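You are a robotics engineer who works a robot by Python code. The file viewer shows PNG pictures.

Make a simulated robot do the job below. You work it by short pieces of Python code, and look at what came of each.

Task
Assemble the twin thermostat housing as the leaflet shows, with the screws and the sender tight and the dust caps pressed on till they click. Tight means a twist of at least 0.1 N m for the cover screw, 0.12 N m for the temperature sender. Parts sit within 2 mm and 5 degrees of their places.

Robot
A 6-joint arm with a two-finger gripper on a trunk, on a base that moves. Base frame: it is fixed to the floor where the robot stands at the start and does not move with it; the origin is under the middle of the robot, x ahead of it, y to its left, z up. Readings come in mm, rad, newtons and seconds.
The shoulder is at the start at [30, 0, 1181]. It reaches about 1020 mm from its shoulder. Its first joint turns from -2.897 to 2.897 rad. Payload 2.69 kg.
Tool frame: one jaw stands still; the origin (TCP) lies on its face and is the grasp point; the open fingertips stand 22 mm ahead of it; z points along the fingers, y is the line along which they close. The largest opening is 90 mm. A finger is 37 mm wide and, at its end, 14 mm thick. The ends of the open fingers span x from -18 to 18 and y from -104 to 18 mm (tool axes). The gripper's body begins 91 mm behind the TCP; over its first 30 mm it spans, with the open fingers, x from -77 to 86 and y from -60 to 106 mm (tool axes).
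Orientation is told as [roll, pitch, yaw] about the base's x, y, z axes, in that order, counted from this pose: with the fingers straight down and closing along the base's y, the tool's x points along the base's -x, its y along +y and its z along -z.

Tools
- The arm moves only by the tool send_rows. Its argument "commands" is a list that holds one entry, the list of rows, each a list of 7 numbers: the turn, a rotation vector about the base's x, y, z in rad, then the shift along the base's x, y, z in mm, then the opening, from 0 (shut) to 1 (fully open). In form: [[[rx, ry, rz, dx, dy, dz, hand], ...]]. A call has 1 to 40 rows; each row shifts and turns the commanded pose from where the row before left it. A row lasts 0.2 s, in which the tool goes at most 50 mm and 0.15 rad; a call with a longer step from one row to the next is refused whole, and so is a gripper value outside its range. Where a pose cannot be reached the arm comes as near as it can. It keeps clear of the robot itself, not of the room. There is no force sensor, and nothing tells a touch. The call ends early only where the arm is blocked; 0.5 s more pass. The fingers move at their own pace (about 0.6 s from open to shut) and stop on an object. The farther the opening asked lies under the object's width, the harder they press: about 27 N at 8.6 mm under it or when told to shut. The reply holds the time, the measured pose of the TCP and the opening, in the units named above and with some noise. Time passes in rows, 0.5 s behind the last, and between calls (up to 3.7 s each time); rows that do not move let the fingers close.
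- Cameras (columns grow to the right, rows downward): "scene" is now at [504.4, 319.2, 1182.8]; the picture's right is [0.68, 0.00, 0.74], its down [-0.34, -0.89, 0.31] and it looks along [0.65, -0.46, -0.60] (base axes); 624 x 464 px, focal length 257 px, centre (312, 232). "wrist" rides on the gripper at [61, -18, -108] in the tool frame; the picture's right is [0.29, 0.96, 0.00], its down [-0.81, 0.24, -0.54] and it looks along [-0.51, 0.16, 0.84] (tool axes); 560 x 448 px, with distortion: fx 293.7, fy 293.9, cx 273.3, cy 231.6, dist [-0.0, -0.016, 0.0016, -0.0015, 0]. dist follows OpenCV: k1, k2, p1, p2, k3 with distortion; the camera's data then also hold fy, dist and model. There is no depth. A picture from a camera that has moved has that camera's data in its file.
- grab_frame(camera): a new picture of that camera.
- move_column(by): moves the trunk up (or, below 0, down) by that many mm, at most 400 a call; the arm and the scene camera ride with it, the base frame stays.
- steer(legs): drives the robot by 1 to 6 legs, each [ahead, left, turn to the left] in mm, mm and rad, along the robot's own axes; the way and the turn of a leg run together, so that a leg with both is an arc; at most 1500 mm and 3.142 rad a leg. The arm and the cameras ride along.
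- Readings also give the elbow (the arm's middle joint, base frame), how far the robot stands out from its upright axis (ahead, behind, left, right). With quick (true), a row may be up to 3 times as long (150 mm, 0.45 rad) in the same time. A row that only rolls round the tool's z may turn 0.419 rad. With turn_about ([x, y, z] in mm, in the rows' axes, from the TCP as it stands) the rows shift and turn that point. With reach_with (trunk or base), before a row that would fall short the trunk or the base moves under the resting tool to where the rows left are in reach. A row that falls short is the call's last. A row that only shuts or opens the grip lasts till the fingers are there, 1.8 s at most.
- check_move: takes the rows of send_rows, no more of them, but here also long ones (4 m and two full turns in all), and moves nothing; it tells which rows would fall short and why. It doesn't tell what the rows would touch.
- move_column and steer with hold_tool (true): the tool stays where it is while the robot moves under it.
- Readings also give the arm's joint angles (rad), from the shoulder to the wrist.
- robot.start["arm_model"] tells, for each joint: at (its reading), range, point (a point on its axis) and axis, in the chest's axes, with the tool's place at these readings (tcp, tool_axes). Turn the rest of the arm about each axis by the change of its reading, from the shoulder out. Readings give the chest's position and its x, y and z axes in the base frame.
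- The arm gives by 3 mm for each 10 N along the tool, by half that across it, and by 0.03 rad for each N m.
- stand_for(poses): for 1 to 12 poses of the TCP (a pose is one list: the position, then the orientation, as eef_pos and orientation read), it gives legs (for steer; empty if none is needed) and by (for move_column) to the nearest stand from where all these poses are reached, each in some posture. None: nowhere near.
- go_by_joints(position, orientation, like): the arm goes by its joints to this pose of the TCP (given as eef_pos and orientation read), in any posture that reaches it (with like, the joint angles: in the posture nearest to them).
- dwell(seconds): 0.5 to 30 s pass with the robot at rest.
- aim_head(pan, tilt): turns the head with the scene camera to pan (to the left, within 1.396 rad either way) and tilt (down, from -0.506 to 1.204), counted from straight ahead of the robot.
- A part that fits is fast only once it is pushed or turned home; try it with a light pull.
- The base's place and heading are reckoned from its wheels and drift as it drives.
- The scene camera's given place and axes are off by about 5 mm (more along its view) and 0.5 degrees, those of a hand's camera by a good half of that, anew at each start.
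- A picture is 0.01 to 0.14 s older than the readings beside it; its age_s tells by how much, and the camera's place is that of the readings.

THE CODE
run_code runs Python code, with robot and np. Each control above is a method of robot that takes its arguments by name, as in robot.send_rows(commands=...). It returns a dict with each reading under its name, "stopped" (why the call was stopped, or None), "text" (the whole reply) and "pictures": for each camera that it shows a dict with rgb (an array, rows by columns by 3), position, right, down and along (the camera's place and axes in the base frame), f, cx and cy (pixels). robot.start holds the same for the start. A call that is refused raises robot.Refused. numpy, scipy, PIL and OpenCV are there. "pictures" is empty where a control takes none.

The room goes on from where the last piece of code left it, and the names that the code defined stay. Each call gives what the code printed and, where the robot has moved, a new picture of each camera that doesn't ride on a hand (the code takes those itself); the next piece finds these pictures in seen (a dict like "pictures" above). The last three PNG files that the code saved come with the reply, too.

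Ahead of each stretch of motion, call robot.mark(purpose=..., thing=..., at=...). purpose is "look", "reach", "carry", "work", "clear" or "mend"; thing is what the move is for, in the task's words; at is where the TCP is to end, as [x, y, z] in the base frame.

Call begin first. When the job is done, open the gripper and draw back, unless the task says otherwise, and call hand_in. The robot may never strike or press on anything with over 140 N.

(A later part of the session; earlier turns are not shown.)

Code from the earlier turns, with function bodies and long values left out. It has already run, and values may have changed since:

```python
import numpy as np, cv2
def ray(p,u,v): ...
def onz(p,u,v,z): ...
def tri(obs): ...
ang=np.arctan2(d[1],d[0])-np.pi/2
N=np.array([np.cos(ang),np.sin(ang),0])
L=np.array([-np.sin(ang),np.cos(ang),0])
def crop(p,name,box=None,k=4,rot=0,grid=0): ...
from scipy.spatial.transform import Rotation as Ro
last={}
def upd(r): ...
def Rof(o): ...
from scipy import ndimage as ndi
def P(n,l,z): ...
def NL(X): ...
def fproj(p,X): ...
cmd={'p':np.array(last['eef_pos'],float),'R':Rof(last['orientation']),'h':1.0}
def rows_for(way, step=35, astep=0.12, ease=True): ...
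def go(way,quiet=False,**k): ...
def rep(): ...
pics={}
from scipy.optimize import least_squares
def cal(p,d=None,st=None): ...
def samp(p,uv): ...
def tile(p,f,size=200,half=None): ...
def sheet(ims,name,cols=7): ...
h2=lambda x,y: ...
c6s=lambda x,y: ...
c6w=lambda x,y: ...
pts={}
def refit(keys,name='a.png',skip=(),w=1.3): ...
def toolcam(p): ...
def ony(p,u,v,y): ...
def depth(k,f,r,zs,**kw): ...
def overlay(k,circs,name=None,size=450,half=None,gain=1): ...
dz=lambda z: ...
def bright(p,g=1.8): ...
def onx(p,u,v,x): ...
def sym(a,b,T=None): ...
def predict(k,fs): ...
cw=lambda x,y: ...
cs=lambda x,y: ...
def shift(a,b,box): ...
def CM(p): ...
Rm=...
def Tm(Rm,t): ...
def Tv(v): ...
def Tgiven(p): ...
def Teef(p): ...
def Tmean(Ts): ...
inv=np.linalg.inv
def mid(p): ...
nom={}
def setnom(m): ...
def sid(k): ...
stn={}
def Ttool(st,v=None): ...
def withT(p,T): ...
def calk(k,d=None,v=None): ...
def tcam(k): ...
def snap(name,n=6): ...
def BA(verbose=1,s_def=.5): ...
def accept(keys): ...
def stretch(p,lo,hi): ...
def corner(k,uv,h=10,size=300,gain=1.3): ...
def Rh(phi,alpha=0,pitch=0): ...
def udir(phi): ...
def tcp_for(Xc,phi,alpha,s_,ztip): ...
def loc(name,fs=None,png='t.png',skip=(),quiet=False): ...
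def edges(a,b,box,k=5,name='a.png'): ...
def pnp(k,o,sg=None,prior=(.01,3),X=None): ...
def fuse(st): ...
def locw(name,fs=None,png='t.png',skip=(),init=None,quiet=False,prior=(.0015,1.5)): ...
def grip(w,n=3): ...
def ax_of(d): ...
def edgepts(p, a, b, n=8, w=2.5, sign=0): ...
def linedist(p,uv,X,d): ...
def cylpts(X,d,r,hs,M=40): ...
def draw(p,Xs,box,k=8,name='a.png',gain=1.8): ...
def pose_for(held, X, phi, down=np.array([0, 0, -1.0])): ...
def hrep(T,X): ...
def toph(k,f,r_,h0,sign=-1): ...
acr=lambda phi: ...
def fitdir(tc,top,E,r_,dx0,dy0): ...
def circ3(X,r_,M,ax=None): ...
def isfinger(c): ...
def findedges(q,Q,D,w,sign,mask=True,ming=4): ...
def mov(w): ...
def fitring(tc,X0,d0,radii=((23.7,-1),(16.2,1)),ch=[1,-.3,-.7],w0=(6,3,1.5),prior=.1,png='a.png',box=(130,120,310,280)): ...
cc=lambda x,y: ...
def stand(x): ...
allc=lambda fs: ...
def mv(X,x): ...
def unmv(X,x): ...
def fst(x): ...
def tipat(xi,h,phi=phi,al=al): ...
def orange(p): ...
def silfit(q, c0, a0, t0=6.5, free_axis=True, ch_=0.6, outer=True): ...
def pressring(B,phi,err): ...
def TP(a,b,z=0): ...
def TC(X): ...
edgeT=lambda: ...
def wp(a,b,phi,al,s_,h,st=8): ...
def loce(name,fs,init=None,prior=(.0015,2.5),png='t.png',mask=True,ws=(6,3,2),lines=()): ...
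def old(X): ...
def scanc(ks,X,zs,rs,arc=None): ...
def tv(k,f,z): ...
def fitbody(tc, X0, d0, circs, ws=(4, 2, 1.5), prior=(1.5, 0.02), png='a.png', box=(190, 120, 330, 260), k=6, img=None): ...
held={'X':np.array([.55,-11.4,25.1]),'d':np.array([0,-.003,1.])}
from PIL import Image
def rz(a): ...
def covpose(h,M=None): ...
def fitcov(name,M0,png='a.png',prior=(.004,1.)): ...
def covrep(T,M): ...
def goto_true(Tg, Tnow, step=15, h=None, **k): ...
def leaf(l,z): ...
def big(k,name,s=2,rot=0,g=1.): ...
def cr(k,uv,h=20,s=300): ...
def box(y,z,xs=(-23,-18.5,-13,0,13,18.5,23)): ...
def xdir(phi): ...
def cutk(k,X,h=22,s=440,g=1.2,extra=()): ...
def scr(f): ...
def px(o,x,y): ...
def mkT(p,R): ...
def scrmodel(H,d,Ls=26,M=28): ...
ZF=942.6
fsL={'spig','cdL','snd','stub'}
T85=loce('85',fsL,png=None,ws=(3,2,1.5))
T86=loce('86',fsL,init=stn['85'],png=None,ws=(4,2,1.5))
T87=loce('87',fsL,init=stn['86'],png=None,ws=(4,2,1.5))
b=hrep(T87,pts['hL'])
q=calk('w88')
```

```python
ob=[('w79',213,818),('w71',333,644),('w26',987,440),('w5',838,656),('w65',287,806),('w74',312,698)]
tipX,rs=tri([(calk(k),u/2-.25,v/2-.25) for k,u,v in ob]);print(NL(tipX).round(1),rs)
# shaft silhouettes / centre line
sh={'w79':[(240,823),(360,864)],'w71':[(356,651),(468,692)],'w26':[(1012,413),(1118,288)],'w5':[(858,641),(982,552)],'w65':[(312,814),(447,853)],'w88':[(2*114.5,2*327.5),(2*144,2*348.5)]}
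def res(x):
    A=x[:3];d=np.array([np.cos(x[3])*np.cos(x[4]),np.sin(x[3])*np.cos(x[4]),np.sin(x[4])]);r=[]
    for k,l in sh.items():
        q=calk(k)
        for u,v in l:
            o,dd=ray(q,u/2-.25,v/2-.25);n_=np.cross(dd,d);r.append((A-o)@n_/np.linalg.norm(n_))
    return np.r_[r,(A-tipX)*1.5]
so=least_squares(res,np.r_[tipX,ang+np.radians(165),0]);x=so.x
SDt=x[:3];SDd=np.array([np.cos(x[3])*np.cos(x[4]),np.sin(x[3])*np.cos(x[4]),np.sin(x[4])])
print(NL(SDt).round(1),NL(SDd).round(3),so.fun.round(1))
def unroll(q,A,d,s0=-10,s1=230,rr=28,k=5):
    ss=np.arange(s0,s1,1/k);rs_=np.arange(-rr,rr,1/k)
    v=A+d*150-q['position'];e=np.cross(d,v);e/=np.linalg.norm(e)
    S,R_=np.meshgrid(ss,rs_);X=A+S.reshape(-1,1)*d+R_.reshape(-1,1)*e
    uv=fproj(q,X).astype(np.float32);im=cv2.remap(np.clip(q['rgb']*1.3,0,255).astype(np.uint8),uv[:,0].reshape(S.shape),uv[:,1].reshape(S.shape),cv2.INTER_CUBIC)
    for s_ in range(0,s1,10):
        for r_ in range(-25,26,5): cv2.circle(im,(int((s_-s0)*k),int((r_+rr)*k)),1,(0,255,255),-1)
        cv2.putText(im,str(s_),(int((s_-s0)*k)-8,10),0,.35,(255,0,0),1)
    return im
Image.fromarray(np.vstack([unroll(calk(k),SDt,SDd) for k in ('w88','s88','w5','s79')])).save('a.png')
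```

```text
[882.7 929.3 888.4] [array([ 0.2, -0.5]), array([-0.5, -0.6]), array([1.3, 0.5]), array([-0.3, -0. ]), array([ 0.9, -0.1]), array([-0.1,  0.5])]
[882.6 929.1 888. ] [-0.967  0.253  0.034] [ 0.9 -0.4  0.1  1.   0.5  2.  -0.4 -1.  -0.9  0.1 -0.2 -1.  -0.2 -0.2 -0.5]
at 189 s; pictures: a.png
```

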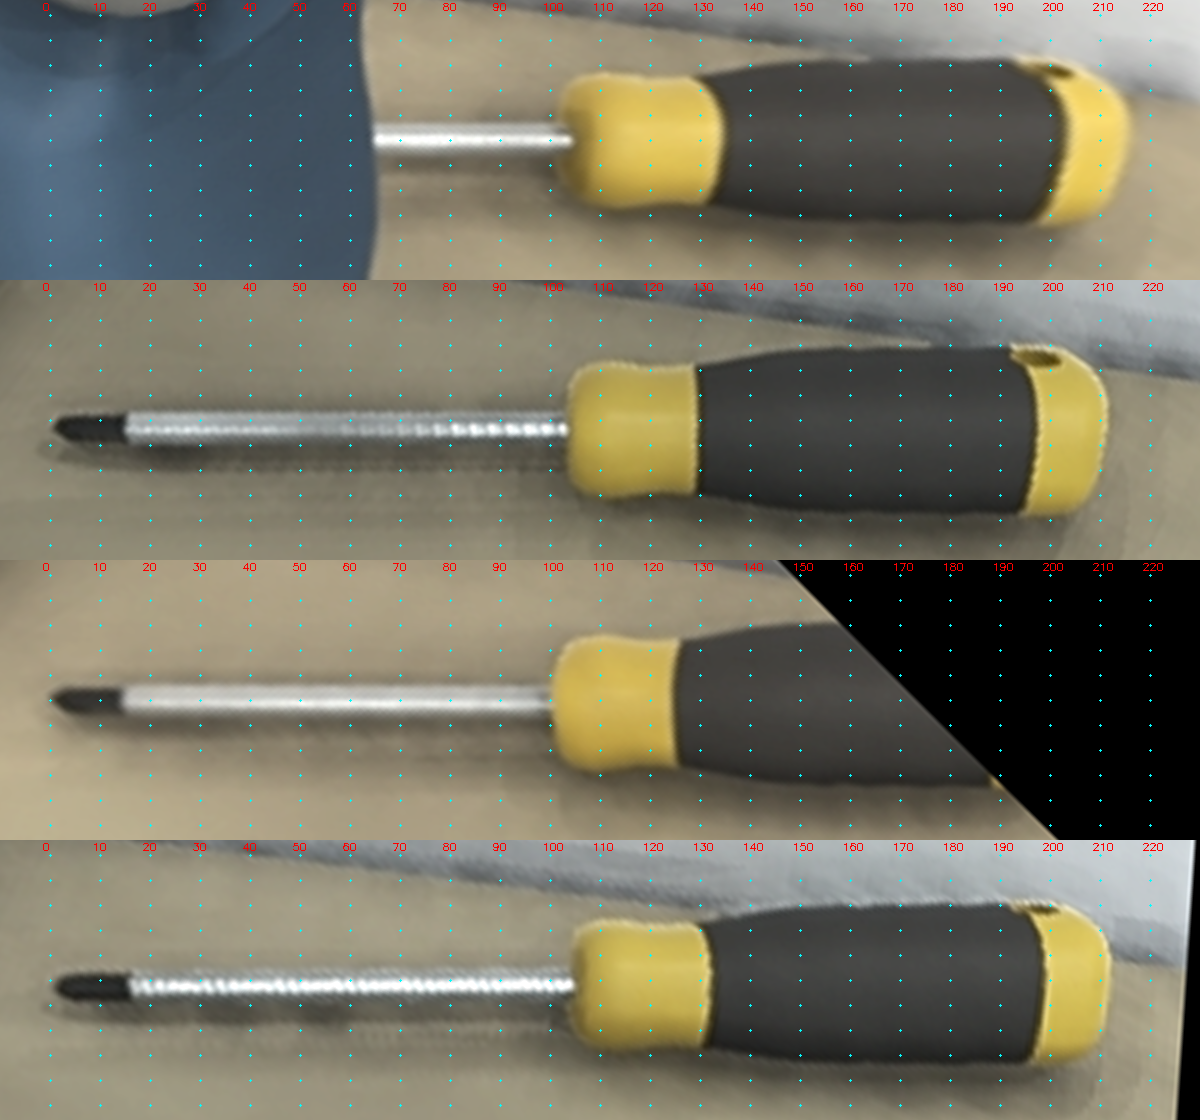

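```python
def res2(x):
    A=x[:3];d=np.array([np.cos(x[3])*np.cos(x[4]),np.sin(x[3])*np.cos(x[4]),np.sin(x[4])])
    return np.r_[res(x),((A+155*d)[2]-898.4)*5]
so=least_squares(res2,x);x=so.x
SDt=x[:3];SDd=np.array([np.cos(x[3])*np.cos(x[4]),np.sin(x[3])*np.cos(x[4]),np.sin(x[4])])
print(NL(SDt).round(1),NL(SDd).round(3),so.fun.round(1),NL(SDt+208*SDd).round(1))
Image.fromarray(np.vstack([unroll(calk(k),SDt,SDd) for k in ('w88','s88','w5')])).save('a.png')
print({k:v for k,v in last.items() if k not in('text',)})
print(last['text'])
```

```text
[882.6 929.2 888. ] [-0.977  0.204  0.067] [ 1.   0.4  0.   0.5  0.5  2.  -0.5 -1.4 -0.8  1.  -0.3 -1.2 -0.2 -0.2 -0.6 -0.1] [679.5 971.6 901.9]
{'stopped': None, 'time': 189.3, 'eef_pos': [992.8, 431.6, 965.3], 'orientation': [0.012, -0.019, 1.639], 'width': 16.9, 'joint angles': [-0.569, 0.234, 0.0, 2.07, 0.024, 0.845, -1.414], 'elbow': [696.6, 357.1, 1427.2], "joints allow a turn about the tool's z of": [4.363, -1.571], 'trunk travel left (down, up)': [-110.0, 430.0], 'robot x, y, heading': [542.4, 331.1, -0.333], 'stands out': [463.0, 270.0, 296.0, 270.0], 'chest position': [543.7, 334.3, 1040.8], 'chest axes': [[0.9461, -0.3239, -0.0018], [0.3239, 0.9461, -0.0008], [0.002, 0.0002, 1.0]], 'head pan, tilt': [-0.548, 0.599]}
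time: 189.3
eef_pos: [992.8, 431.6, 965.3]
orientation: [0.012, -0.019, 1.639]
width: 16.9
joint angles: [-0.569, 0.234, 0.0, 2.07, 0.024, 0.845, -1.414]
elbow: [696.6, 357.1, 1427.2]
joints allow a turn about the tool's z of: [4.363, -1.571]
trunk travel left (down, up): [-110.0, 430.0]
robot x, y, heading: [542.4, 331.1, -0.333]
stands out: [463.0, 270.0, 296.0, 270.0]
chest position: [543.7, 334.3, 1040.8]
chest axes: [[0.9461, -0.3239, -0.0018], [0.3239, 0.9461, -0.0008], [0.002, 0.0002, 1.0]]
head pan, tilt: [-0.548, 0.599]
at 189 s; pictures: a.png
```

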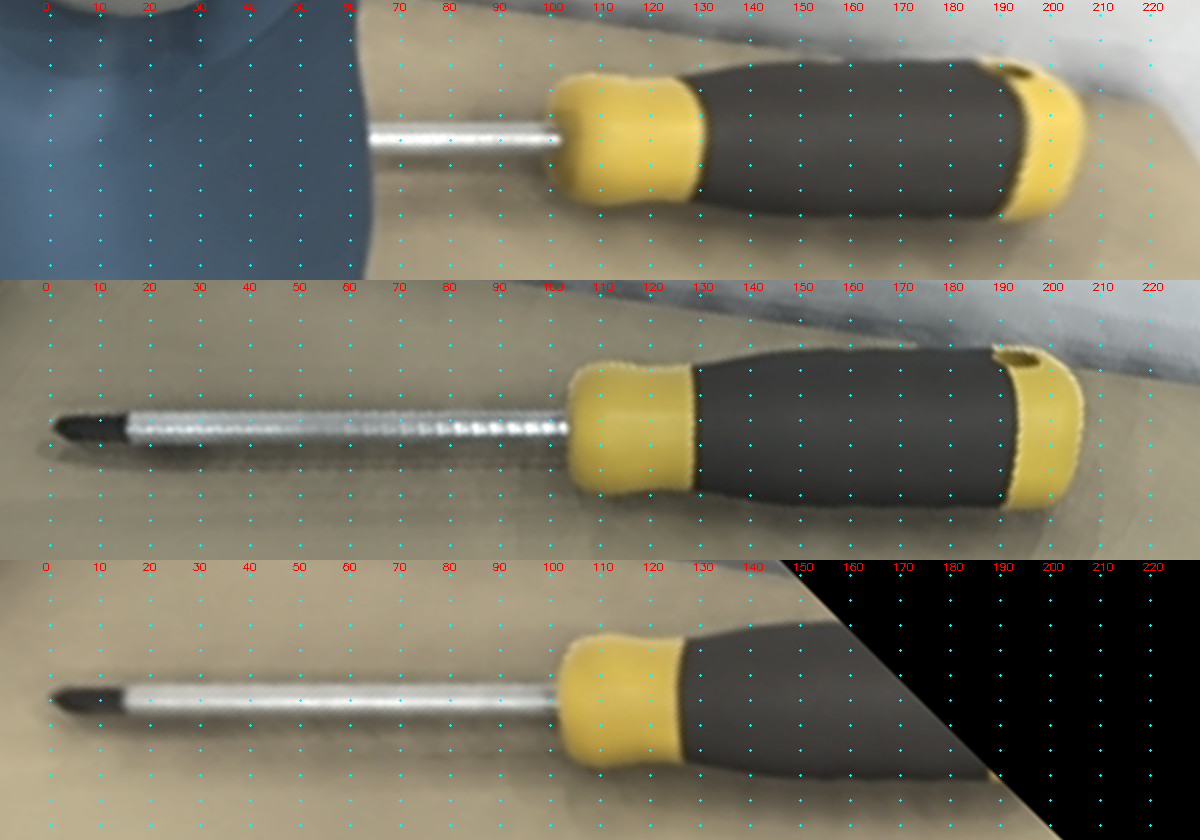

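```python
print({m:(nom[m][:3,3].round(1).tolist(),nom[m][:3,2].round(2).tolist()) for m in nom})
for nm in ('S0','S1','S2','S3','S4'):
    p=globals()[nm];print(nm,[k for k in p if k not in('rgb',)][:20])
st=robot.start;print({k:v for k,v in st.items() if k not in('text','pictures','arm_model')})
tc=tcam('w88')
def ony(u,v,y):
    o,d=ray(tc,u/2,v/2);return (o+d*(y-o[1])/d[1]).round(1)
for uv in ((578,340),(590,440),(592,525),(530,660)): print('pad',ony(*uv,-1.5))
for uv in ((600,455),(620,620),(650,890),(528,890)): print('inner',ony(*uv,0),ony(*uv,2))
```

```text
{'s-1.0,0.6': ([-76.9, 57.0, -113.6], [-0.7, -0.56, 0.45]), 's-0.2,0.4': ([-19.5, 73.7, -69.5], [-0.18, -0.41, 0.89]), 'w': ([59.8, -18.8, -108.3], [-0.51, 0.16, 0.84]), 's-0.5,0.6': ([-47.6, 57.4, -84.9], [-0.43, -0.56, 0.7])}
S0 ['position', 'right', 'down', 'along', 'f', 'cx', 'cy', 'age_s']
S1 ['position', 'right', 'down', 'along', 'f', 'cx', 'cy', 'age_s']
S2 ['position', 'right', 'down', 'along', 'f', 'cx', 'cy', 'age_s']
S3 ['position', 'right', 'down', 'along', 'f', 'cx', 'cy', 'age_s']
S4 ['position', 'right', 'down', 'along', 'f', 'cx', 'cy', 'age_s', 'cam', 'eef', 'ori', 'head']
{'stopped': None, 'time': 0.0, 'eef_pos': [434.4, 251.6, 1084.0], 'orientation': [-0.001, 0.001, 0.001], 'width': 90.4, 'joint angles': [-0.555, 0.339, 0.0, 1.984, -0.002, 0.817, 0.555], 'elbow': [176.1, 92.9, 1553.1], 'trunk travel left (down, up)': [-250.0, 290.0], 'robot x, y, heading': [1.6, 2.1, -0.001], 'stands out': [530.0, 270.0, 366.0, 270.0], 'chest position': [2.8, 1.6, 1180.8], 'chest axes': [[1.0, 0.0, -0.0023], [0.0, 1.0, -0.0012], [0.0023, 0.0012, 1.0]], 'head pan, tilt': [-0.829, 0.48]}
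pad [21.8 -1.5  3.8]
pad [ 21.7  -1.5 -35.2]
pad [ 19.3  -1.5 -51.7]
pad [ -8.2  -1.5 -50.4]
inner [ 21.1   0.  -37.7] [ 17.1   2.  -30.7]
inner [ 20.3   0.  -67.3] [ 16.2   2.  -63.2]
inner [ 19.3   0.  -90.1] [ 15.1   2.  -88.3]
inner [-11.8   0.  -78.5] [-19.1   2.  -75.6]
at 189 s; pictures: none, as the robot has not moved
```

```python
AM=robot.start['arm_model'];qa=np.array(AM['at']);pa=np.array(AM['point']);xa=np.array(AM['axis']);rg=np.array(AM['range'])
T0=mkT(np.array(AM['tcp']),np.array(AM['tool_axes']).T)
def chestT(): return mkT(np.array(last['chest position']),np.array(last['chest axes']).T)
def FK(q,C=None,allp=False):
    T=chestT() if C is None else C.copy();ps=[]
    for i in range(7):
        ps.append((T@[*pa[i],1])[:3])
        if np.linalg.norm(xa[i])<.5: continue
        R=Ro.from_rotvec(xa[i]/np.linalg.norm(xa[i])*(q[i]-qa[i])).as_matrix();T=T@mkT(pa[i]-R@pa[i],R)
    T=T@T0;U,_,Vt=np.linalg.svd(T[:3,:3]);T[:3,:3]=U@Vt
    return (T,np.array(ps)) if allp else T
def IK(T,q0,C=None):
    idx=[0,1,3,4,5,6]
    def f(x):
        q=np.zeros(7);q[idx]=x;A=FK(q,C);return np.r_[A[:3,3]-T[:3,3],200*Ro.from_matrix(A[:3,:3]@T[:3,:3].T).as_rotvec()]
    so=least_squares(f,np.array(q0)[idx]);q=np.zeros(7);q[idx]=so.x;return q,np.linalg.norm(so.fun)
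A=FK(last['joint angles']);print(NL(A[:3,3]),NL(last['eef_pos']),Ro.from_matrix(A[:3,:3]@Rof(last['orientation']).T).as_rotvec())
def Rlev(head,pitch):
    h,p=np.radians([head,pitch]);z=np.cos(p)*(np.cos(h)*N+np.sin(h)*L)-dz(np.sin(p));y=np.sin(h)*N-np.cos(h)*L;return np.stack([np.cross(y,z),y,z],1)
print(np.abs(Rlev(0,90)-Rh(180)).max())
def trace(way,q=None,n=6,pr=True):
    q=np.array(last['joint angles']) if q is None else q;p,Rm=cmd['p'],cmd['R'];out=[]
    for p2,R2 in way:
        rv=Ro.from_matrix(R2@Rm.T).as_rotvec()
        for t in np.arange(1,n+1)/n:
            T=mkT(p+(p2-p)*t,Ro.from_rotvec(rv*t).as_matrix()@Rm);q,er=IK(T,q);_,ps=FK(q,allp=True);out.append(q)
            if pr: print(NL(T[:3,3]).round(),q.round(2),'elbow',NL(ps[3]).round(),'wrist',NL(ps[5]).round(),'LIM' if((q<rg[:,0]-1e-6)|(q>rg[:,1]+1e-6)).any() else '',round(er,1) or '')
        p,Rm=p2,R2
    return out
qs=trace([(P(790,745,1020),Rh(120)),(P(690,860,1020),Rlev(-10,55)),(P(650,930,950),Rlev(0,8)),(P(702,950,908),Rlev(0,4))],n=3)
q=calk('w85')
for uv in ((807,568),(1120,845),(900,655)): print('floor',NL(onz(q,uv[0]/2,uv[1]/2,0)).round())
print('corner',NL(onz(q,455/2,799/2,882.6)).round(),NL(onz(calk('s88'),474.5,74.5,882.6)).round(),NL(onz(calk('s88'),358,310,882.6)).round())
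```

```text
[805.22321557 721.24997697 968.06770026] [806.77928611 721.82933128 965.3       ] [-0.00221226 -0.00269738 -0.0021168 ]
1.1102230246251565e-16
[802. 732. 984.] [-0.6   0.22  0.    2.04  0.02  0.89 -1.43] elbow [ 543.  556. 1429.] wrist [ 805.  729. 1222.]  
[ 796.  738. 1002.] [-0.62  0.19  0.    2.03  0.01  0.93 -1.44] elbow [ 532.  552. 1433.] wrist [ 797.  737. 1240.]  
[ 790.  745. 1020.] [-0.64  0.16  0.    2.    0.    0.97 -1.46] elbow [ 522.  548. 1435.] wrist [ 790.  745. 1258.]  
[ 757.  783. 1020.] [-0.87  0.13  0.    2.06 -0.26  0.92 -1.36] elbow [ 499.  557. 1438.] wrist [ 713.  806. 1253.]  
[ 723.  822. 1020.] [-1.09  0.14  0.    2.1  -0.53  0.91 -1.25] elbow [ 483.  571. 1438.] wrist [ 633.  852. 1238.]  
[ 690.  860. 1020.] [-1.29  0.17  0.    2.13 -0.79  0.94 -1.17] elbow [ 469.  590. 1434.] wrist [ 556.  884. 1215.]  
[677. 883. 997.] [-1.45  0.3   0.    2.18 -1.12  1.03 -0.78] elbow [ 459.  642. 1417.] wrist [ 494.  902. 1148.]  
[663. 907. 973.] [-1.56  0.48  0.    2.18 -1.34  1.22 -0.5 ] elbow [ 442.  710. 1383.] wrist [ 446.  918. 1069.]  
[650. 930. 950.] [-1.64  0.7   0.    2.13 -1.48  1.45 -0.32] elbow [ 422.  777. 1327.] wrist [414. 930. 983.]  
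[667. 937. 936.] [-1.6   0.75  0.    2.1  -1.52  1.46 -0.29] elbow [ 433.  792. 1311.] wrist [431. 937. 964.]  
[685. 943. 922.] [-1.56  0.8   0.    2.07 -1.57  1.48 -0.27] elbow [ 445.  806. 1295.] wrist [448. 943. 944.]  
[702. 950. 908.] [-1.52  0.86  0.    2.03 -1.61  1.49 -0.25] elbow [ 457.  818. 1277.] wrist [465. 950. 925.]  
floor [-326. 1066.    0.]
floor [-2708.  1210.     0.]
floor [-816. 1109.    0.]
corner [ 639. 1025.  883.] [ 636. 1023.  883.] [ 933. 1017.  883.]
at 189 s; pictures: none, as the robot has not moved
```

```python
p0=cmd['p'].copy()
way=[(p0+dz(22)+1.5*L,None,None,12),(P(790,752,1025),Rh(122),None,25),(P(700,850,1020),Rlev(-8,55),50/90,30),(P(672,930,975),Rlev(0,8),None,30)]
rows,_,_,_=rows_for(way,astep=.11);print(len(rows))
print(robot.check_move(commands=[rows[:40]])['text'])
```

```text
23
every row is in reach
at 189 s; pictures: scene
```

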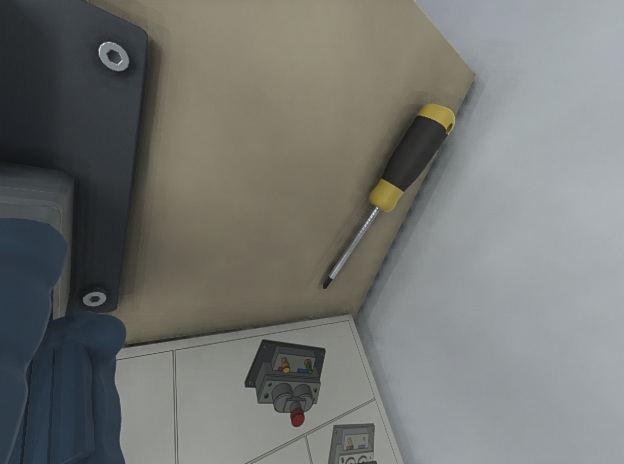

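```python
robot.mark(purpose='reach',thing='screwdriver',at=[float(x) for x in P(702,940,908)])
go(way,astep=.11)
r=upd(robot.aim_head(pan=0.45,tilt=0.5));print(r['head pan, tilt'],r['time'])
snap('89')
print(nom[mid(pics['s89'])][:3,3].round(1))
big('w89','a.png')
```

```text
t 194.4 nl [671.9 927.4 975.8] err [-0.1 -2.6  0.8] rot err [-0.0039  0.0035  0.0025] w 49.2 q [-1.59, 0.625, 0.0, 2.159, -1.515, 1.442, -0.363] chest z 1041.1 None
[0.45, 0.499] 196.1
[ 39.9  66.9 -79. ]
at 196 s; pictures: scene, a.png
```

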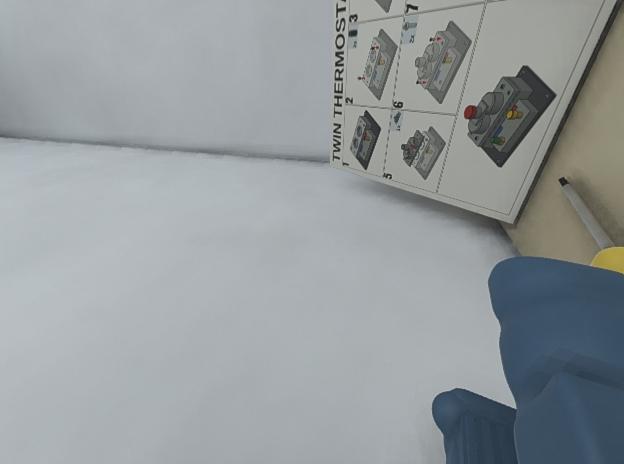

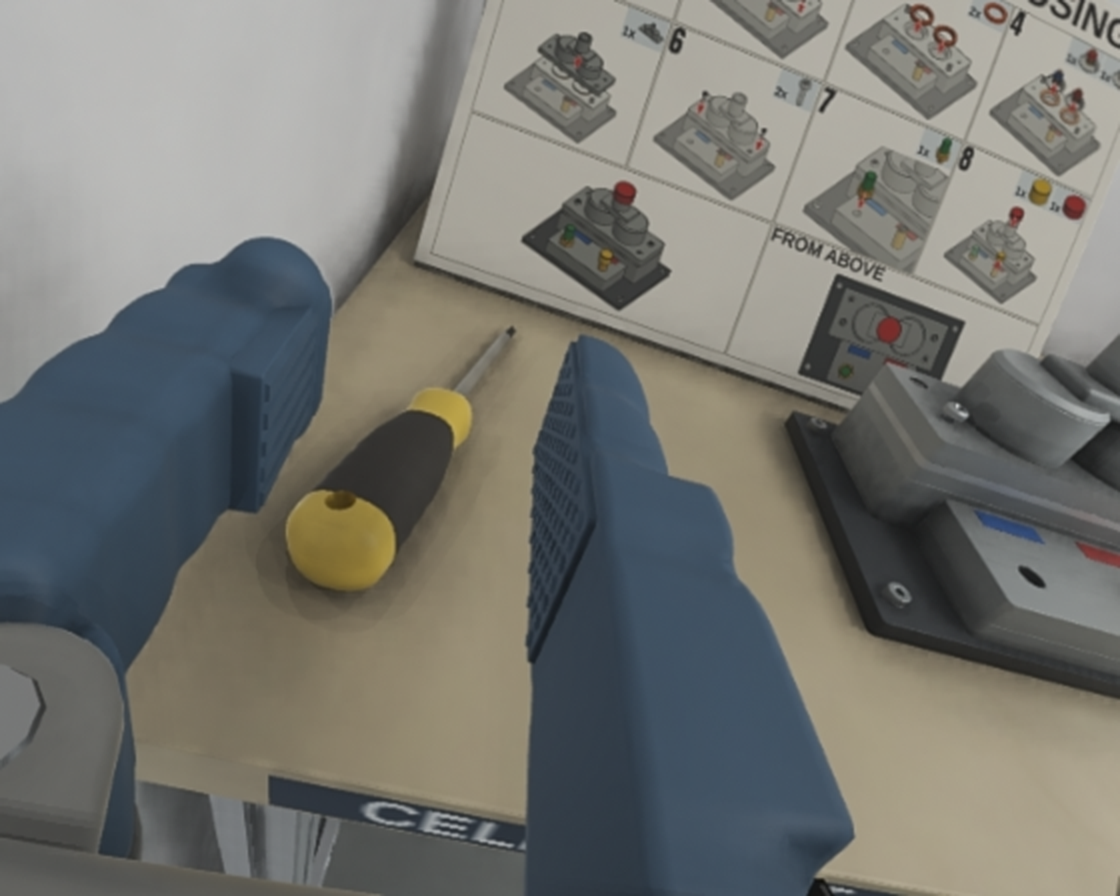

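```python
T89=loce('89',{'bFL','bBL','snd'},init=np.r_[0,0,0,P(-1.5,0,0)-P(0,0,0)],png=None,prior=(.003,2.5))
prof=[(0,1),(5,3),(14,3.2),(102,3.2),(103,8),(110,13.2),(127,12.3),(140,14.9),(152,15.8),(175,15.8),(191,15.8),(199,14.5),(204,10)]
def sdcirc(A,d,M=24):
    e1=np.cross(d,[.3,.5,.8]);e1/=np.linalg.norm(e1);e2=np.cross(d,e1)
    return [circ3(A+s_*d,r_,M,(e1,e2))[0] for s_,r_ in prof]
q=calk('w89');draw(q,[np.vstack(sdcirc(SDt,SDd))],(130,150,280,310),6,'a.png',1.3)
for uv in ((140,780),(520,820),(830,880)): print(NL(onz(q,uv[0]/2,uv[1]/2,882.6)).round(1))
print('leaf',NL(onz(q,415/2,263/2,884)).round(1),NL(onz(q,845/2,407/2,884)).round(1))
```

```text
loce 89 {'bBL': 17, 'bFL': 20, 'snd': 24} med px 0.20 inl 1.00 corr [-0.0003 -0.0027 -0.0002] [-0.69 -0.78 -0.08] 
  tcp [671.3  926.7  975.72] vs cmd [-0.7  -3.3   0.72] [-0.0041  0.0029  0.0014]
[625.6 997.9 882.6]
[630.1 905.3 882.6]
[626.7 812.1 882.6]
leaf [934.3 998.8 884. ] [915.4 694.6 884. ]
at 196 s; pictures: a.png
```

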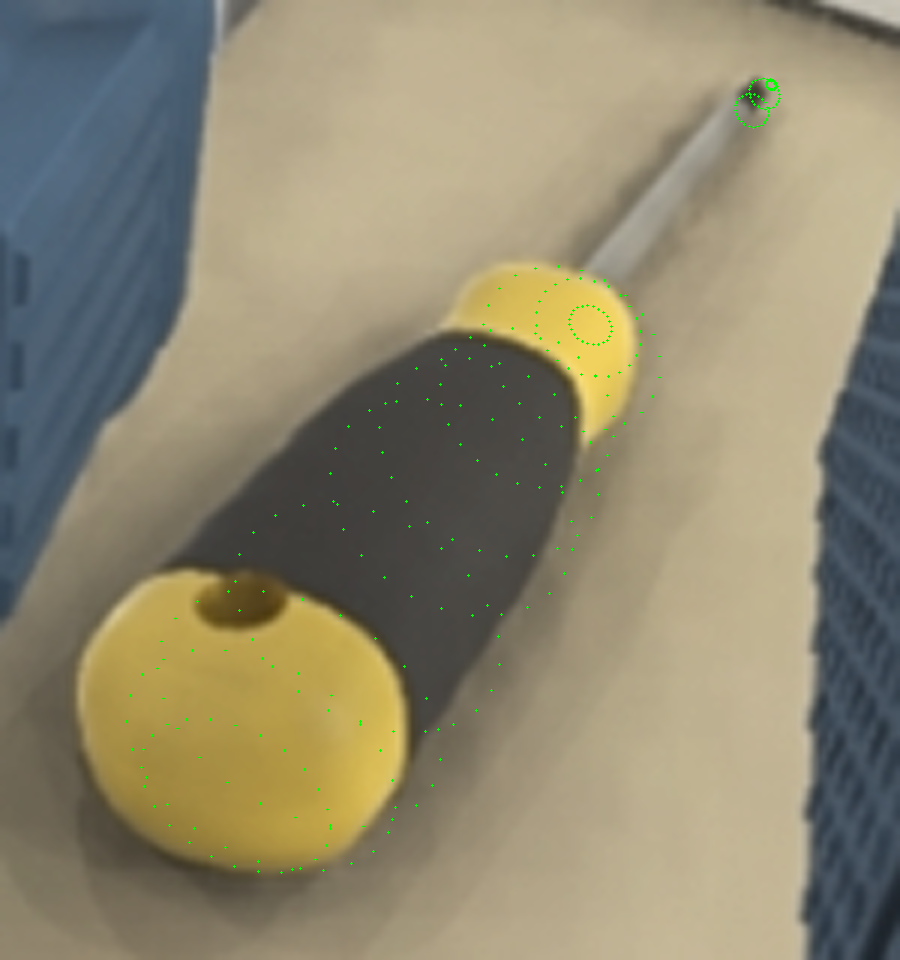

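```python
ps_,pr_=np.array(prof).T
def sil(q,A,d,ss,scale=1.):
    C=A+ss[:,None]*d;v=C-q['position'];e=np.cross(d,v);e/=np.linalg.norm(e,axis=1)[:,None]
    r_=np.interp(ss,ps_,pr_)*np.where(ss>102.5,scale,1)
    return np.vstack([C+e*r_[:,None],C-e*r_[:,None]]),np.vstack([e,-e])
def edges_dir(q,Q,D,w,ming=3):
    uv=fproj(q,Q);nn=fproj(q,Q+D*.1)-uv;nn/=np.linalg.norm(nn,axis=1)[:,None]
    ts=np.linspace(-w,w,41);c=samp(q,uv[:,None]+nn[:,None]*ts[None,:,None])
    g=ndi.gaussian_filter1d(c,max(1,.5/(ts[1]-ts[0])),axis=1,order=1,mode='nearest')/(ts[1]-ts[0])
    m=np.linalg.norm(g,axis=2)/1.7;j=np.clip(m.argmax(1),1,39);ii=np.arange(len(Q));a,b,cc=m[ii,j-1],m[ii,j],m[ii,j+1]
    off=np.clip(.5*(a-cc)/(a-2*b+cc-1e-9),-1,1);E=uv+nn*(ts[j]+off*(ts[1]-ts[0]))[:,None]
    H,Wd=q['rgb'].shape[:2];ok=(j>1)&(j<39)&(b>ming)&(uv[:,0]>4)&(uv[:,0]<Wd-5)&(uv[:,1]>4)&(uv[:,1]<H-5)
    return E,nn,ok
def fitsd_bench(q,A0,d0,ss,ws=(7,3,2),png='a.png',box=(130,150,280,310),k=6):
    s=np.cross([0,0,1.],d0);s/=np.linalg.norm(s)
    def mk(x):
        A=A0+x[0]*s;B=A0+200*d0+x[1]*s;return A,(B-A)/np.linalg.norm(B-A)
    x=np.array([0,0,1.])
    for w in ws:
        Q,D=sil(q,*mk(x),ss,x[2]);E,nn,ok=edges_dir(q,Q,D,w)
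        f=lambda x:((fproj(q,sil(q,*mk(x),ss,x[2])[0])-E)*nn).sum(1)[ok]
        x=least_squares(f,x,loss='cauchy',f_scale=.5).x
    A,d=mk(x);print('sd',x.round(2),'tip',NL(A).round(1),'butt',NL(A+205*d).round(1),'heading %.1f'%np.degrees(np.arctan2(-NL(d)[1],-NL(d)[0])),np.median(np.abs(f(x))).round(2))
    if png: draw(q,[sil(q,A,d,ss,x[2])[0],sdcirc(A,d)[-3]],box,k,png,1.3)
    return A,d
ssA=np.r_[np.arange(16,80,5.),np.arange(112,124,4.),np.arange(140,190,3.)]
A89,d89=fitsd_bench(q,SDt+3.7*L,SDd,ssA)
```

```text
sd [ 1.48 -0.72  1.04] tip [882.3 931.4 888. ] butt [682.6 975.5 901.7] heading -12.4 0.27
at 196 s; pictures: a.png
```

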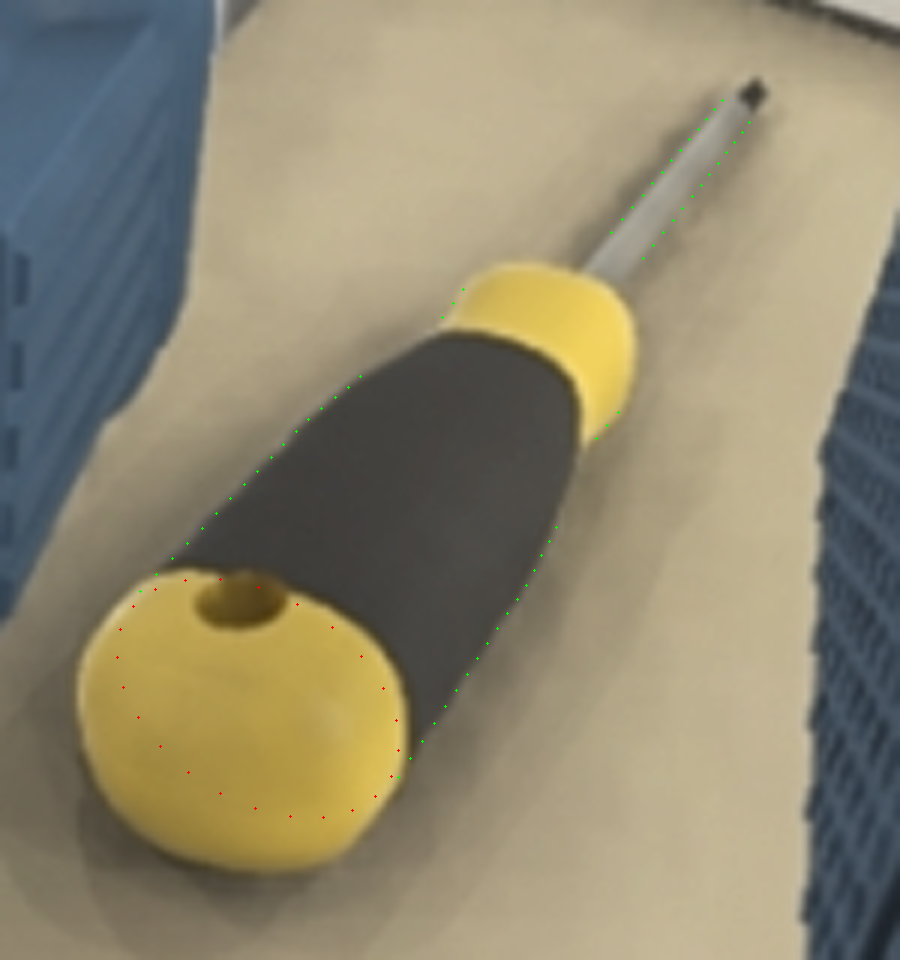

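```python
e=T89[:3,3]-cmd['p']
go([(P(698,942,945)-e,Rlev(0,4.5),54/90,15),(P(702,942,910.5)-e,Rlev(0,3.8),None,12)])
snap('90')
T90=loce('90',{'bFL','bBL','snd'},init=stn['89'],png=None,prior=(.003,1.5))
big('w90','b.png')
q=calk('w90');A90,d90=fitsd_bench(q,A89,d89,ssA,box=(130,100,330,340),k=4)
```

```text
t 198.0 nl [702.2 942.2 909.3] err [-0.5 -3.1 -0.5] rot err [-0.0055  0.0072 -0.0045] w 53.5 q [-1.525, 0.84, 0.0, 2.066, -1.607, 1.491, -0.241] chest z 1041.1 None
loce 90 {'bBL': 18, 'bFL': 16} med px 0.33 inl 0.71 corr [-0.0006 -0.001   0.    ] [ 0.15 -0.08  0.91] 
  tcp [702.34 942.14 910.21] vs cmd [-0.36 -3.15  0.43] [-0.0061  0.0062 -0.0045]
sd [-0.28 -0.79  1.04] tip [882.4 931.7 888. ] butt [682.7 976.3 901.7] heading -12.6 0.2
at 198 s; pictures: scene, b.png, a.png
```

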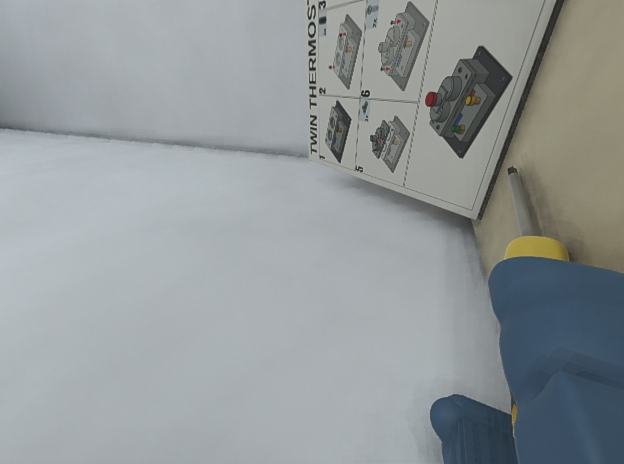

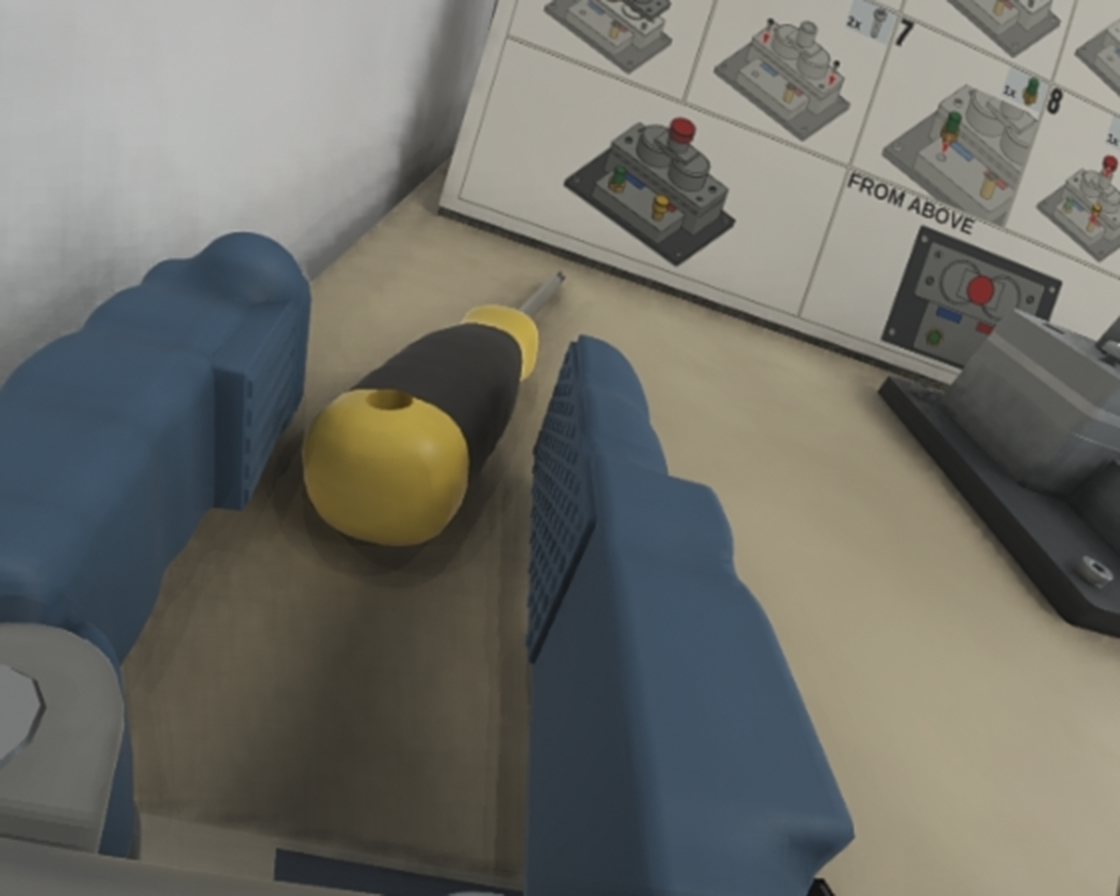

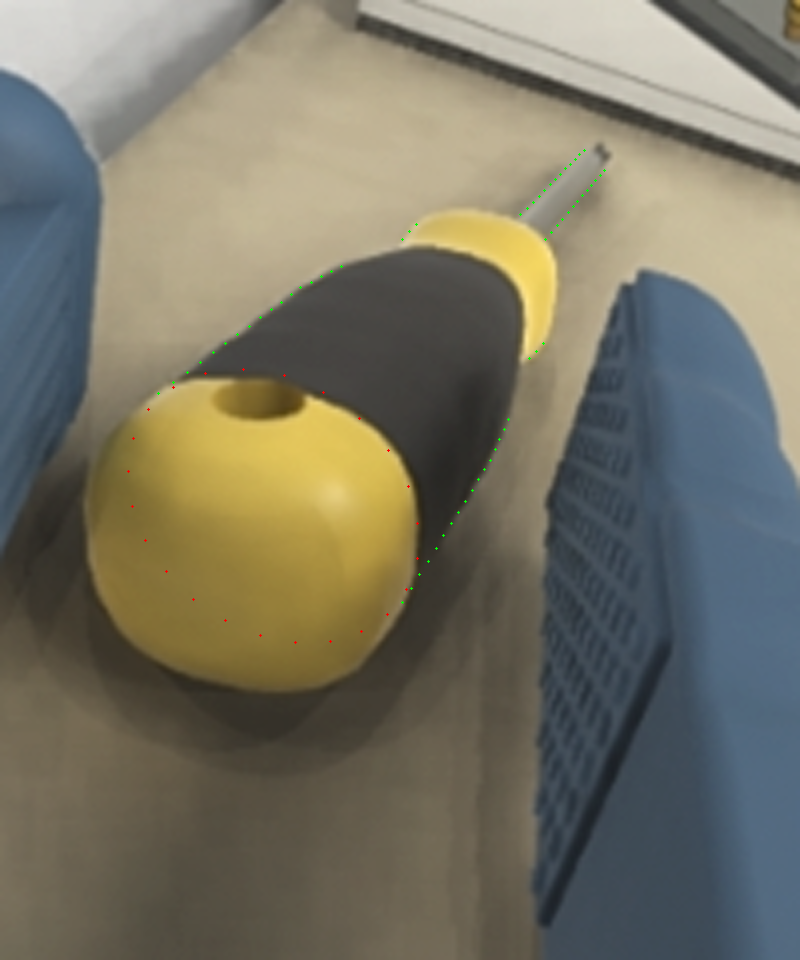

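```python
go([(cmd['p']-27*L,None,None,6)],ease=False)
snap('91')
T91=loce('91',{'bFL','bBL','snd'},init=stn['90'],png=None,prior=(.003,1.))
big('w91','b.png')
```

```text
t 199.7 nl [704.1 915.7 910. ] err [ 1.4 -2.6  0.2] rot err [-0.0051  0.0071  0.0004] w 53.5 q [-1.518, 0.817, 0.0, 2.147, -1.618, 1.491, -0.182] chest z 1041.1 None
loce 91 {'bBL': 20, 'bFL': 20} med px 0.35 inl 0.82 corr [-0.0006 -0.002  -0.0025] [-0.64 -0.73  0.21] 
  tcp [703.49 914.96 910.21] vs cmd [ 0.79 -3.34  0.43] [-0.0056  0.0051 -0.0021]
at 200 s; pictures: scene, b.png
```

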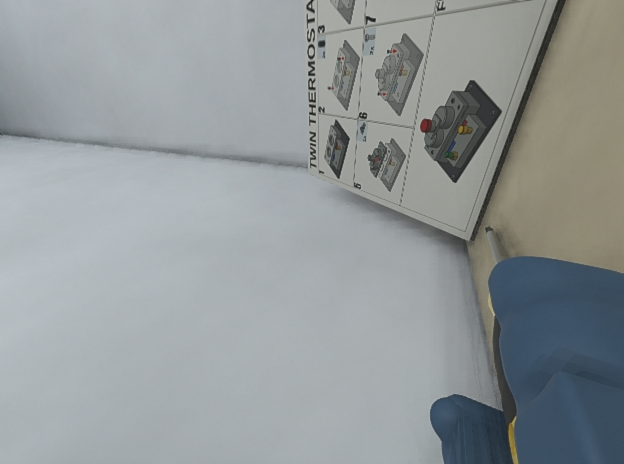

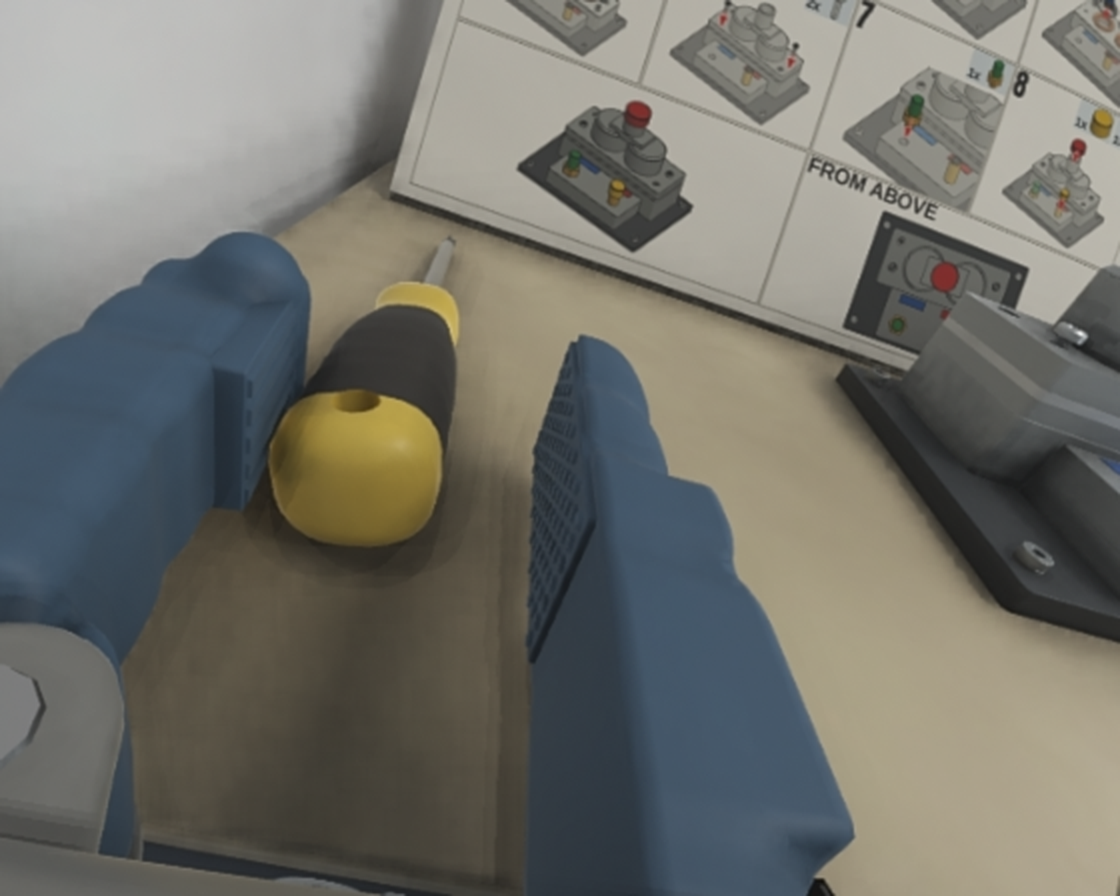

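```python
q=calk('w91')
t_=onz(q,450/2,240/2,888.);print(NL(t_))
B_=P(680,955.5,901.7);d_=(B_-t_)/np.linalg.norm(B_-t_);A_=B_-205*d_
A91,d91=fitsd_bench(q,A_,d_,np.r_[np.arange(12,60,4.),np.arange(108,116,3.),np.arange(140,190,3.)],box=(120,100,320,340),k=4)
Ti=inv(T91);print((Ti@[*A91,1])[:3].round(1),(Ti@[*(A91+185*d91),1])[:3].round(1))
```

```text
[879.69196274 959.69294926 888.        ]
sd [-0.64  3.81  1.04] tip [884.5 960.4 887.7] butt [680.1 951.6 901.7] heading 2.5 0.36
[ -9.6 -46.  182. ] [ -9.8 -37.5  -2.8]
at 200 s; pictures: a.png
```

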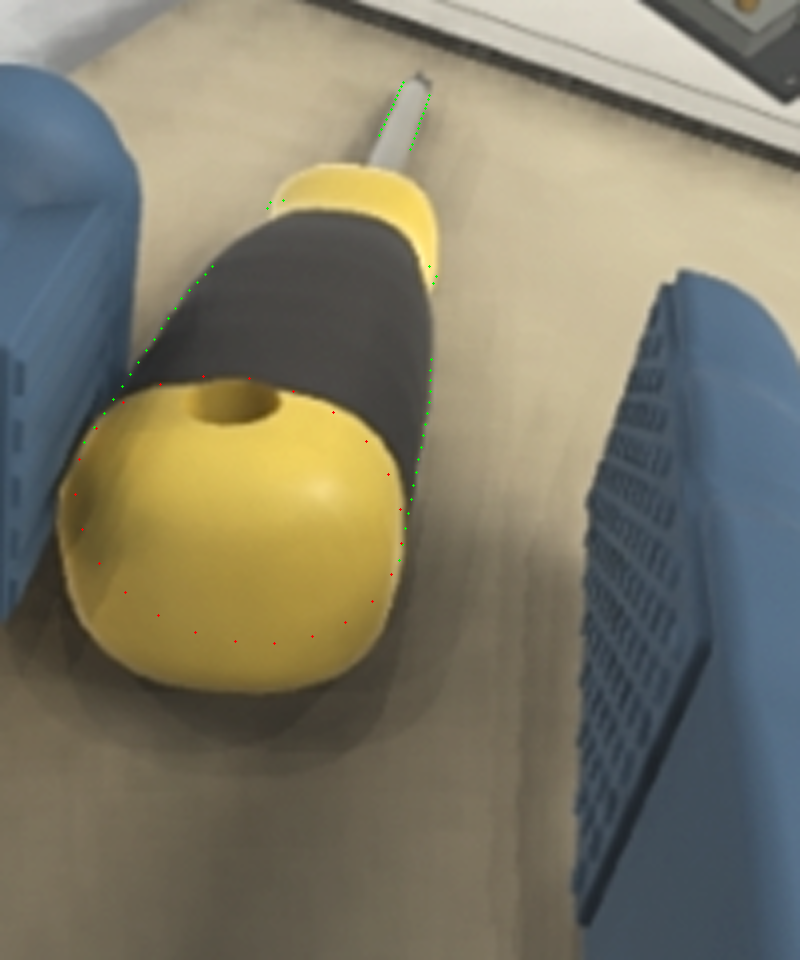

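```python
Rg=Rlev(2.0,3.8)
Sx=A91+182*d91
pt=Sx-Rg@np.array([-9.3,-18.2,0]);print(NL(pt),NL(T91[:3,3]))
Rc=Rg@T91[:3,:3].T@cmd['R']
go([(cmd['p']+pt-T91[:3,3],Rc,None,7)],ease=False)
grip(20,2)
snap('92',8)
big('w92','b.png')
```

```text
[704.30851036 934.40973037 909.40259329] [703.49317399 914.95831401 910.2090961 ]
t 200.6 nl [703.3 935.  909.5] err [-0.2 -2.7  0.5] rot err [ 0.0012  0.0008 -0.    ] w 53.5 q [-1.52, 0.831, 0.0, 2.115, -1.656, 1.489, -0.185] chest z 1041.1 None
t 201.5 nl [703.1 935.5 909.7] err [-0.5 -2.3  0.7] rot err [ 0.0004  0.0022 -0.003 ] w 32.6 q [-1.52, 0.827, 0.0, 2.117, -1.656, 1.489, -0.187] chest z 1041.1 None
at 202 s; pictures: scene, b.png
```

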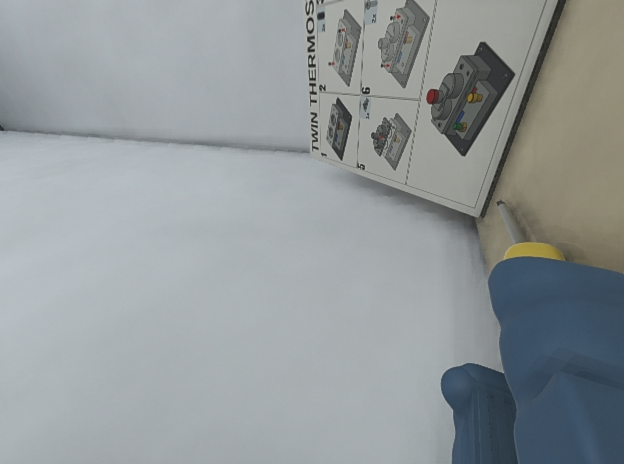

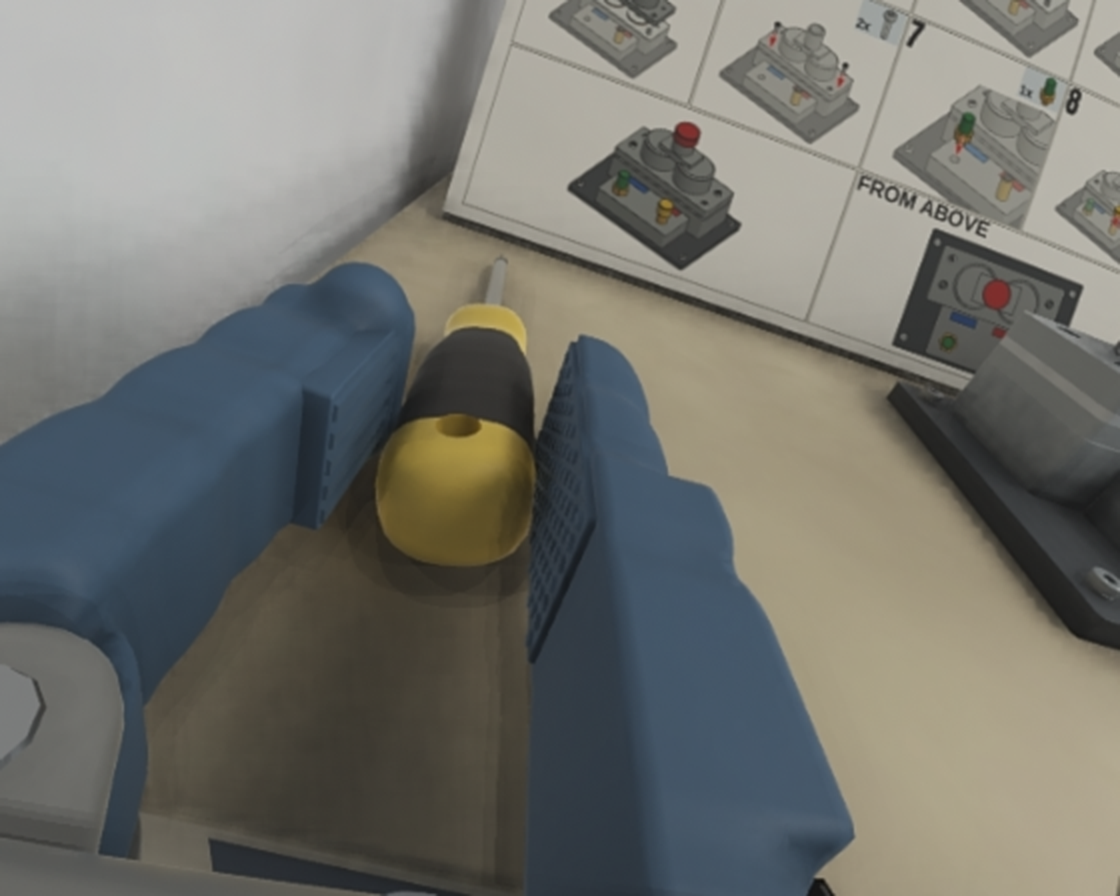

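```python
pick=dict(p=cmd['p'].copy(),R=cmd['R'].copy(),eef=np.array(last['eef_pos']))
tc=tcam('w92')
held.update(X=np.array([-10.,-18.,182.]),d=np.array([0,0,1.]))
print(fproj(tc,held['X'])*2)
def attip(X,R): return np.array(X)-R@held['X']
ZH=ZF+9.5
way=[(cmd['p']+dz(22),None,None,11),
     (attip(P(868,925,945),Rlev(0,14)),Rlev(0,14),None,25),
     (attip(P(845,835,985),Rlev(3,50)),Rlev(3,50),None,32),
     (attip(P(818,742,992),Rlev(12,86)),Rlev(12,86),None,32),
     (attip(np.r_[pts['hL'][:2],ZH+20]+3*L,Rh(194)),Rh(194),None,14)]
qs=trace([w[:2] for w in way],n=2)
rows,_,_,_=rows_for(way,astep=.1);print(len(rows))
print(robot.check_move(commands=[rows[:40]])['text'])
# tip path
p,Rm=cmd['p'].copy(),cmd['R'].copy()
for r_ in rows:
    p=p+r_[3:6];Rm=Ro.from_rotvec(r_[:3]).as_matrix()@Rm;print(NL(p+Rm@held['X']).round().astype(int),end=' ')
```

```text
[[507.25389817 255.80086924]]
Traceback (most recent call last):
  File "code153", line 12, in <module>
    qs=trace([w[:2] for w in way],n=2)
  File "code144", line 24, in trace
    rv=Ro.from_matrix(R2@Rm.T).as_rotvec()
                      ~~^~~~~
ValueError: matmul: Input operand 0 does not have enough dimensions (has 0, gufunc core with signature (n?,k),(k,m?)->(n?,m?) requires 1)
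at 202 s; pictures: none, as the robot has not moved
```

```python
way[0]=(way[0][0],cmd['R'].copy(),None,11)
qs=trace([w[:2] for w in way],n=2)
rows,_,_,_=rows_for(way,astep=.1);print(len(rows))
print(robot.check_move(commands=[rows[:40]])['text'])
p,Rm=cmd['p'].copy(),cmd['R'].copy()
for r_ in rows:
    p=p+r_[3:6];Rm=Ro.from_rotvec(r_[:3]).as_matrix()@Rm;print(NL(p+Rm@held['X']).round().astype(int),end=' ')
```

```text
[704. 938. 920.] [-1.52  0.81  0.    2.11 -1.66  1.49 -0.21] elbow [ 458.  810. 1292.] wrist [466. 929. 935.]  
[704. 938. 931.] [-1.52  0.78  0.    2.12 -1.66  1.48 -0.23] elbow [ 457.  803. 1301.] wrist [466. 929. 946.]  
[699. 922. 965.] [-1.52  0.64  0.    2.18 -1.6   1.4  -0.32] elbow [ 453.  762. 1344.] wrist [ 464.  918. 1001.]  
[694. 907. 999.] [-1.52  0.49  0.    2.22 -1.52  1.32 -0.44] elbow [ 450.  715. 1380.] wrist [ 463.  907. 1056.]  
[ 715.  859. 1065.] [-1.37  0.13  0.    2.27 -1.31  1.02 -0.89] elbow [ 455.  577. 1439.] wrist [ 514.  854. 1191.]  
[ 737.  811. 1131.] [-1.14 -0.11  0.    2.15 -0.8   0.9  -1.61] elbow [ 435.  486. 1449.] wrist [ 584.  803. 1313.]  
[ 778.  768. 1153.] [-0.83 -0.1   0.    1.97 -0.3   0.99 -2.33] elbow [ 437.  490. 1449.] wrist [ 689.  759. 1373.]  
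[ 819.  724. 1174.] [-0.57  0.05  0.    1.72 -0.02  1.31 -2.78] elbow [ 486.  520. 1445.] wrist [ 803.  720. 1412.]  
[ 824.  715. 1164.] [-0.54  0.07  0.    1.72 -0.01  1.32 -2.83] elbow [ 493.  523. 1444.] wrist [ 816.  713. 1402.]  
[ 828.  706. 1154.] [-0.52  0.09  0.    1.72  0.    1.33 -2.88] elbow [ 502.  525. 1442.] wrist [ 828.  706. 1392.]  
24
every row is in reach
[884 963 899] [884 963 910] [880 953 918] [877 944 927] [873 934 936] [868 925 945] [868 912 948] [868 900 952] [865 887 957] [862 874 963] [857 861 969] [852 848 976] [845 835 985] [843 823 982] [840 810 980] [836 798 980] [832 784 980] [828 771 983] [823 756 987] [818 742 992] [817 736 986] [816 730 980] [814 724 974] [814 721 972]
at 202 s; pictures: scene
```

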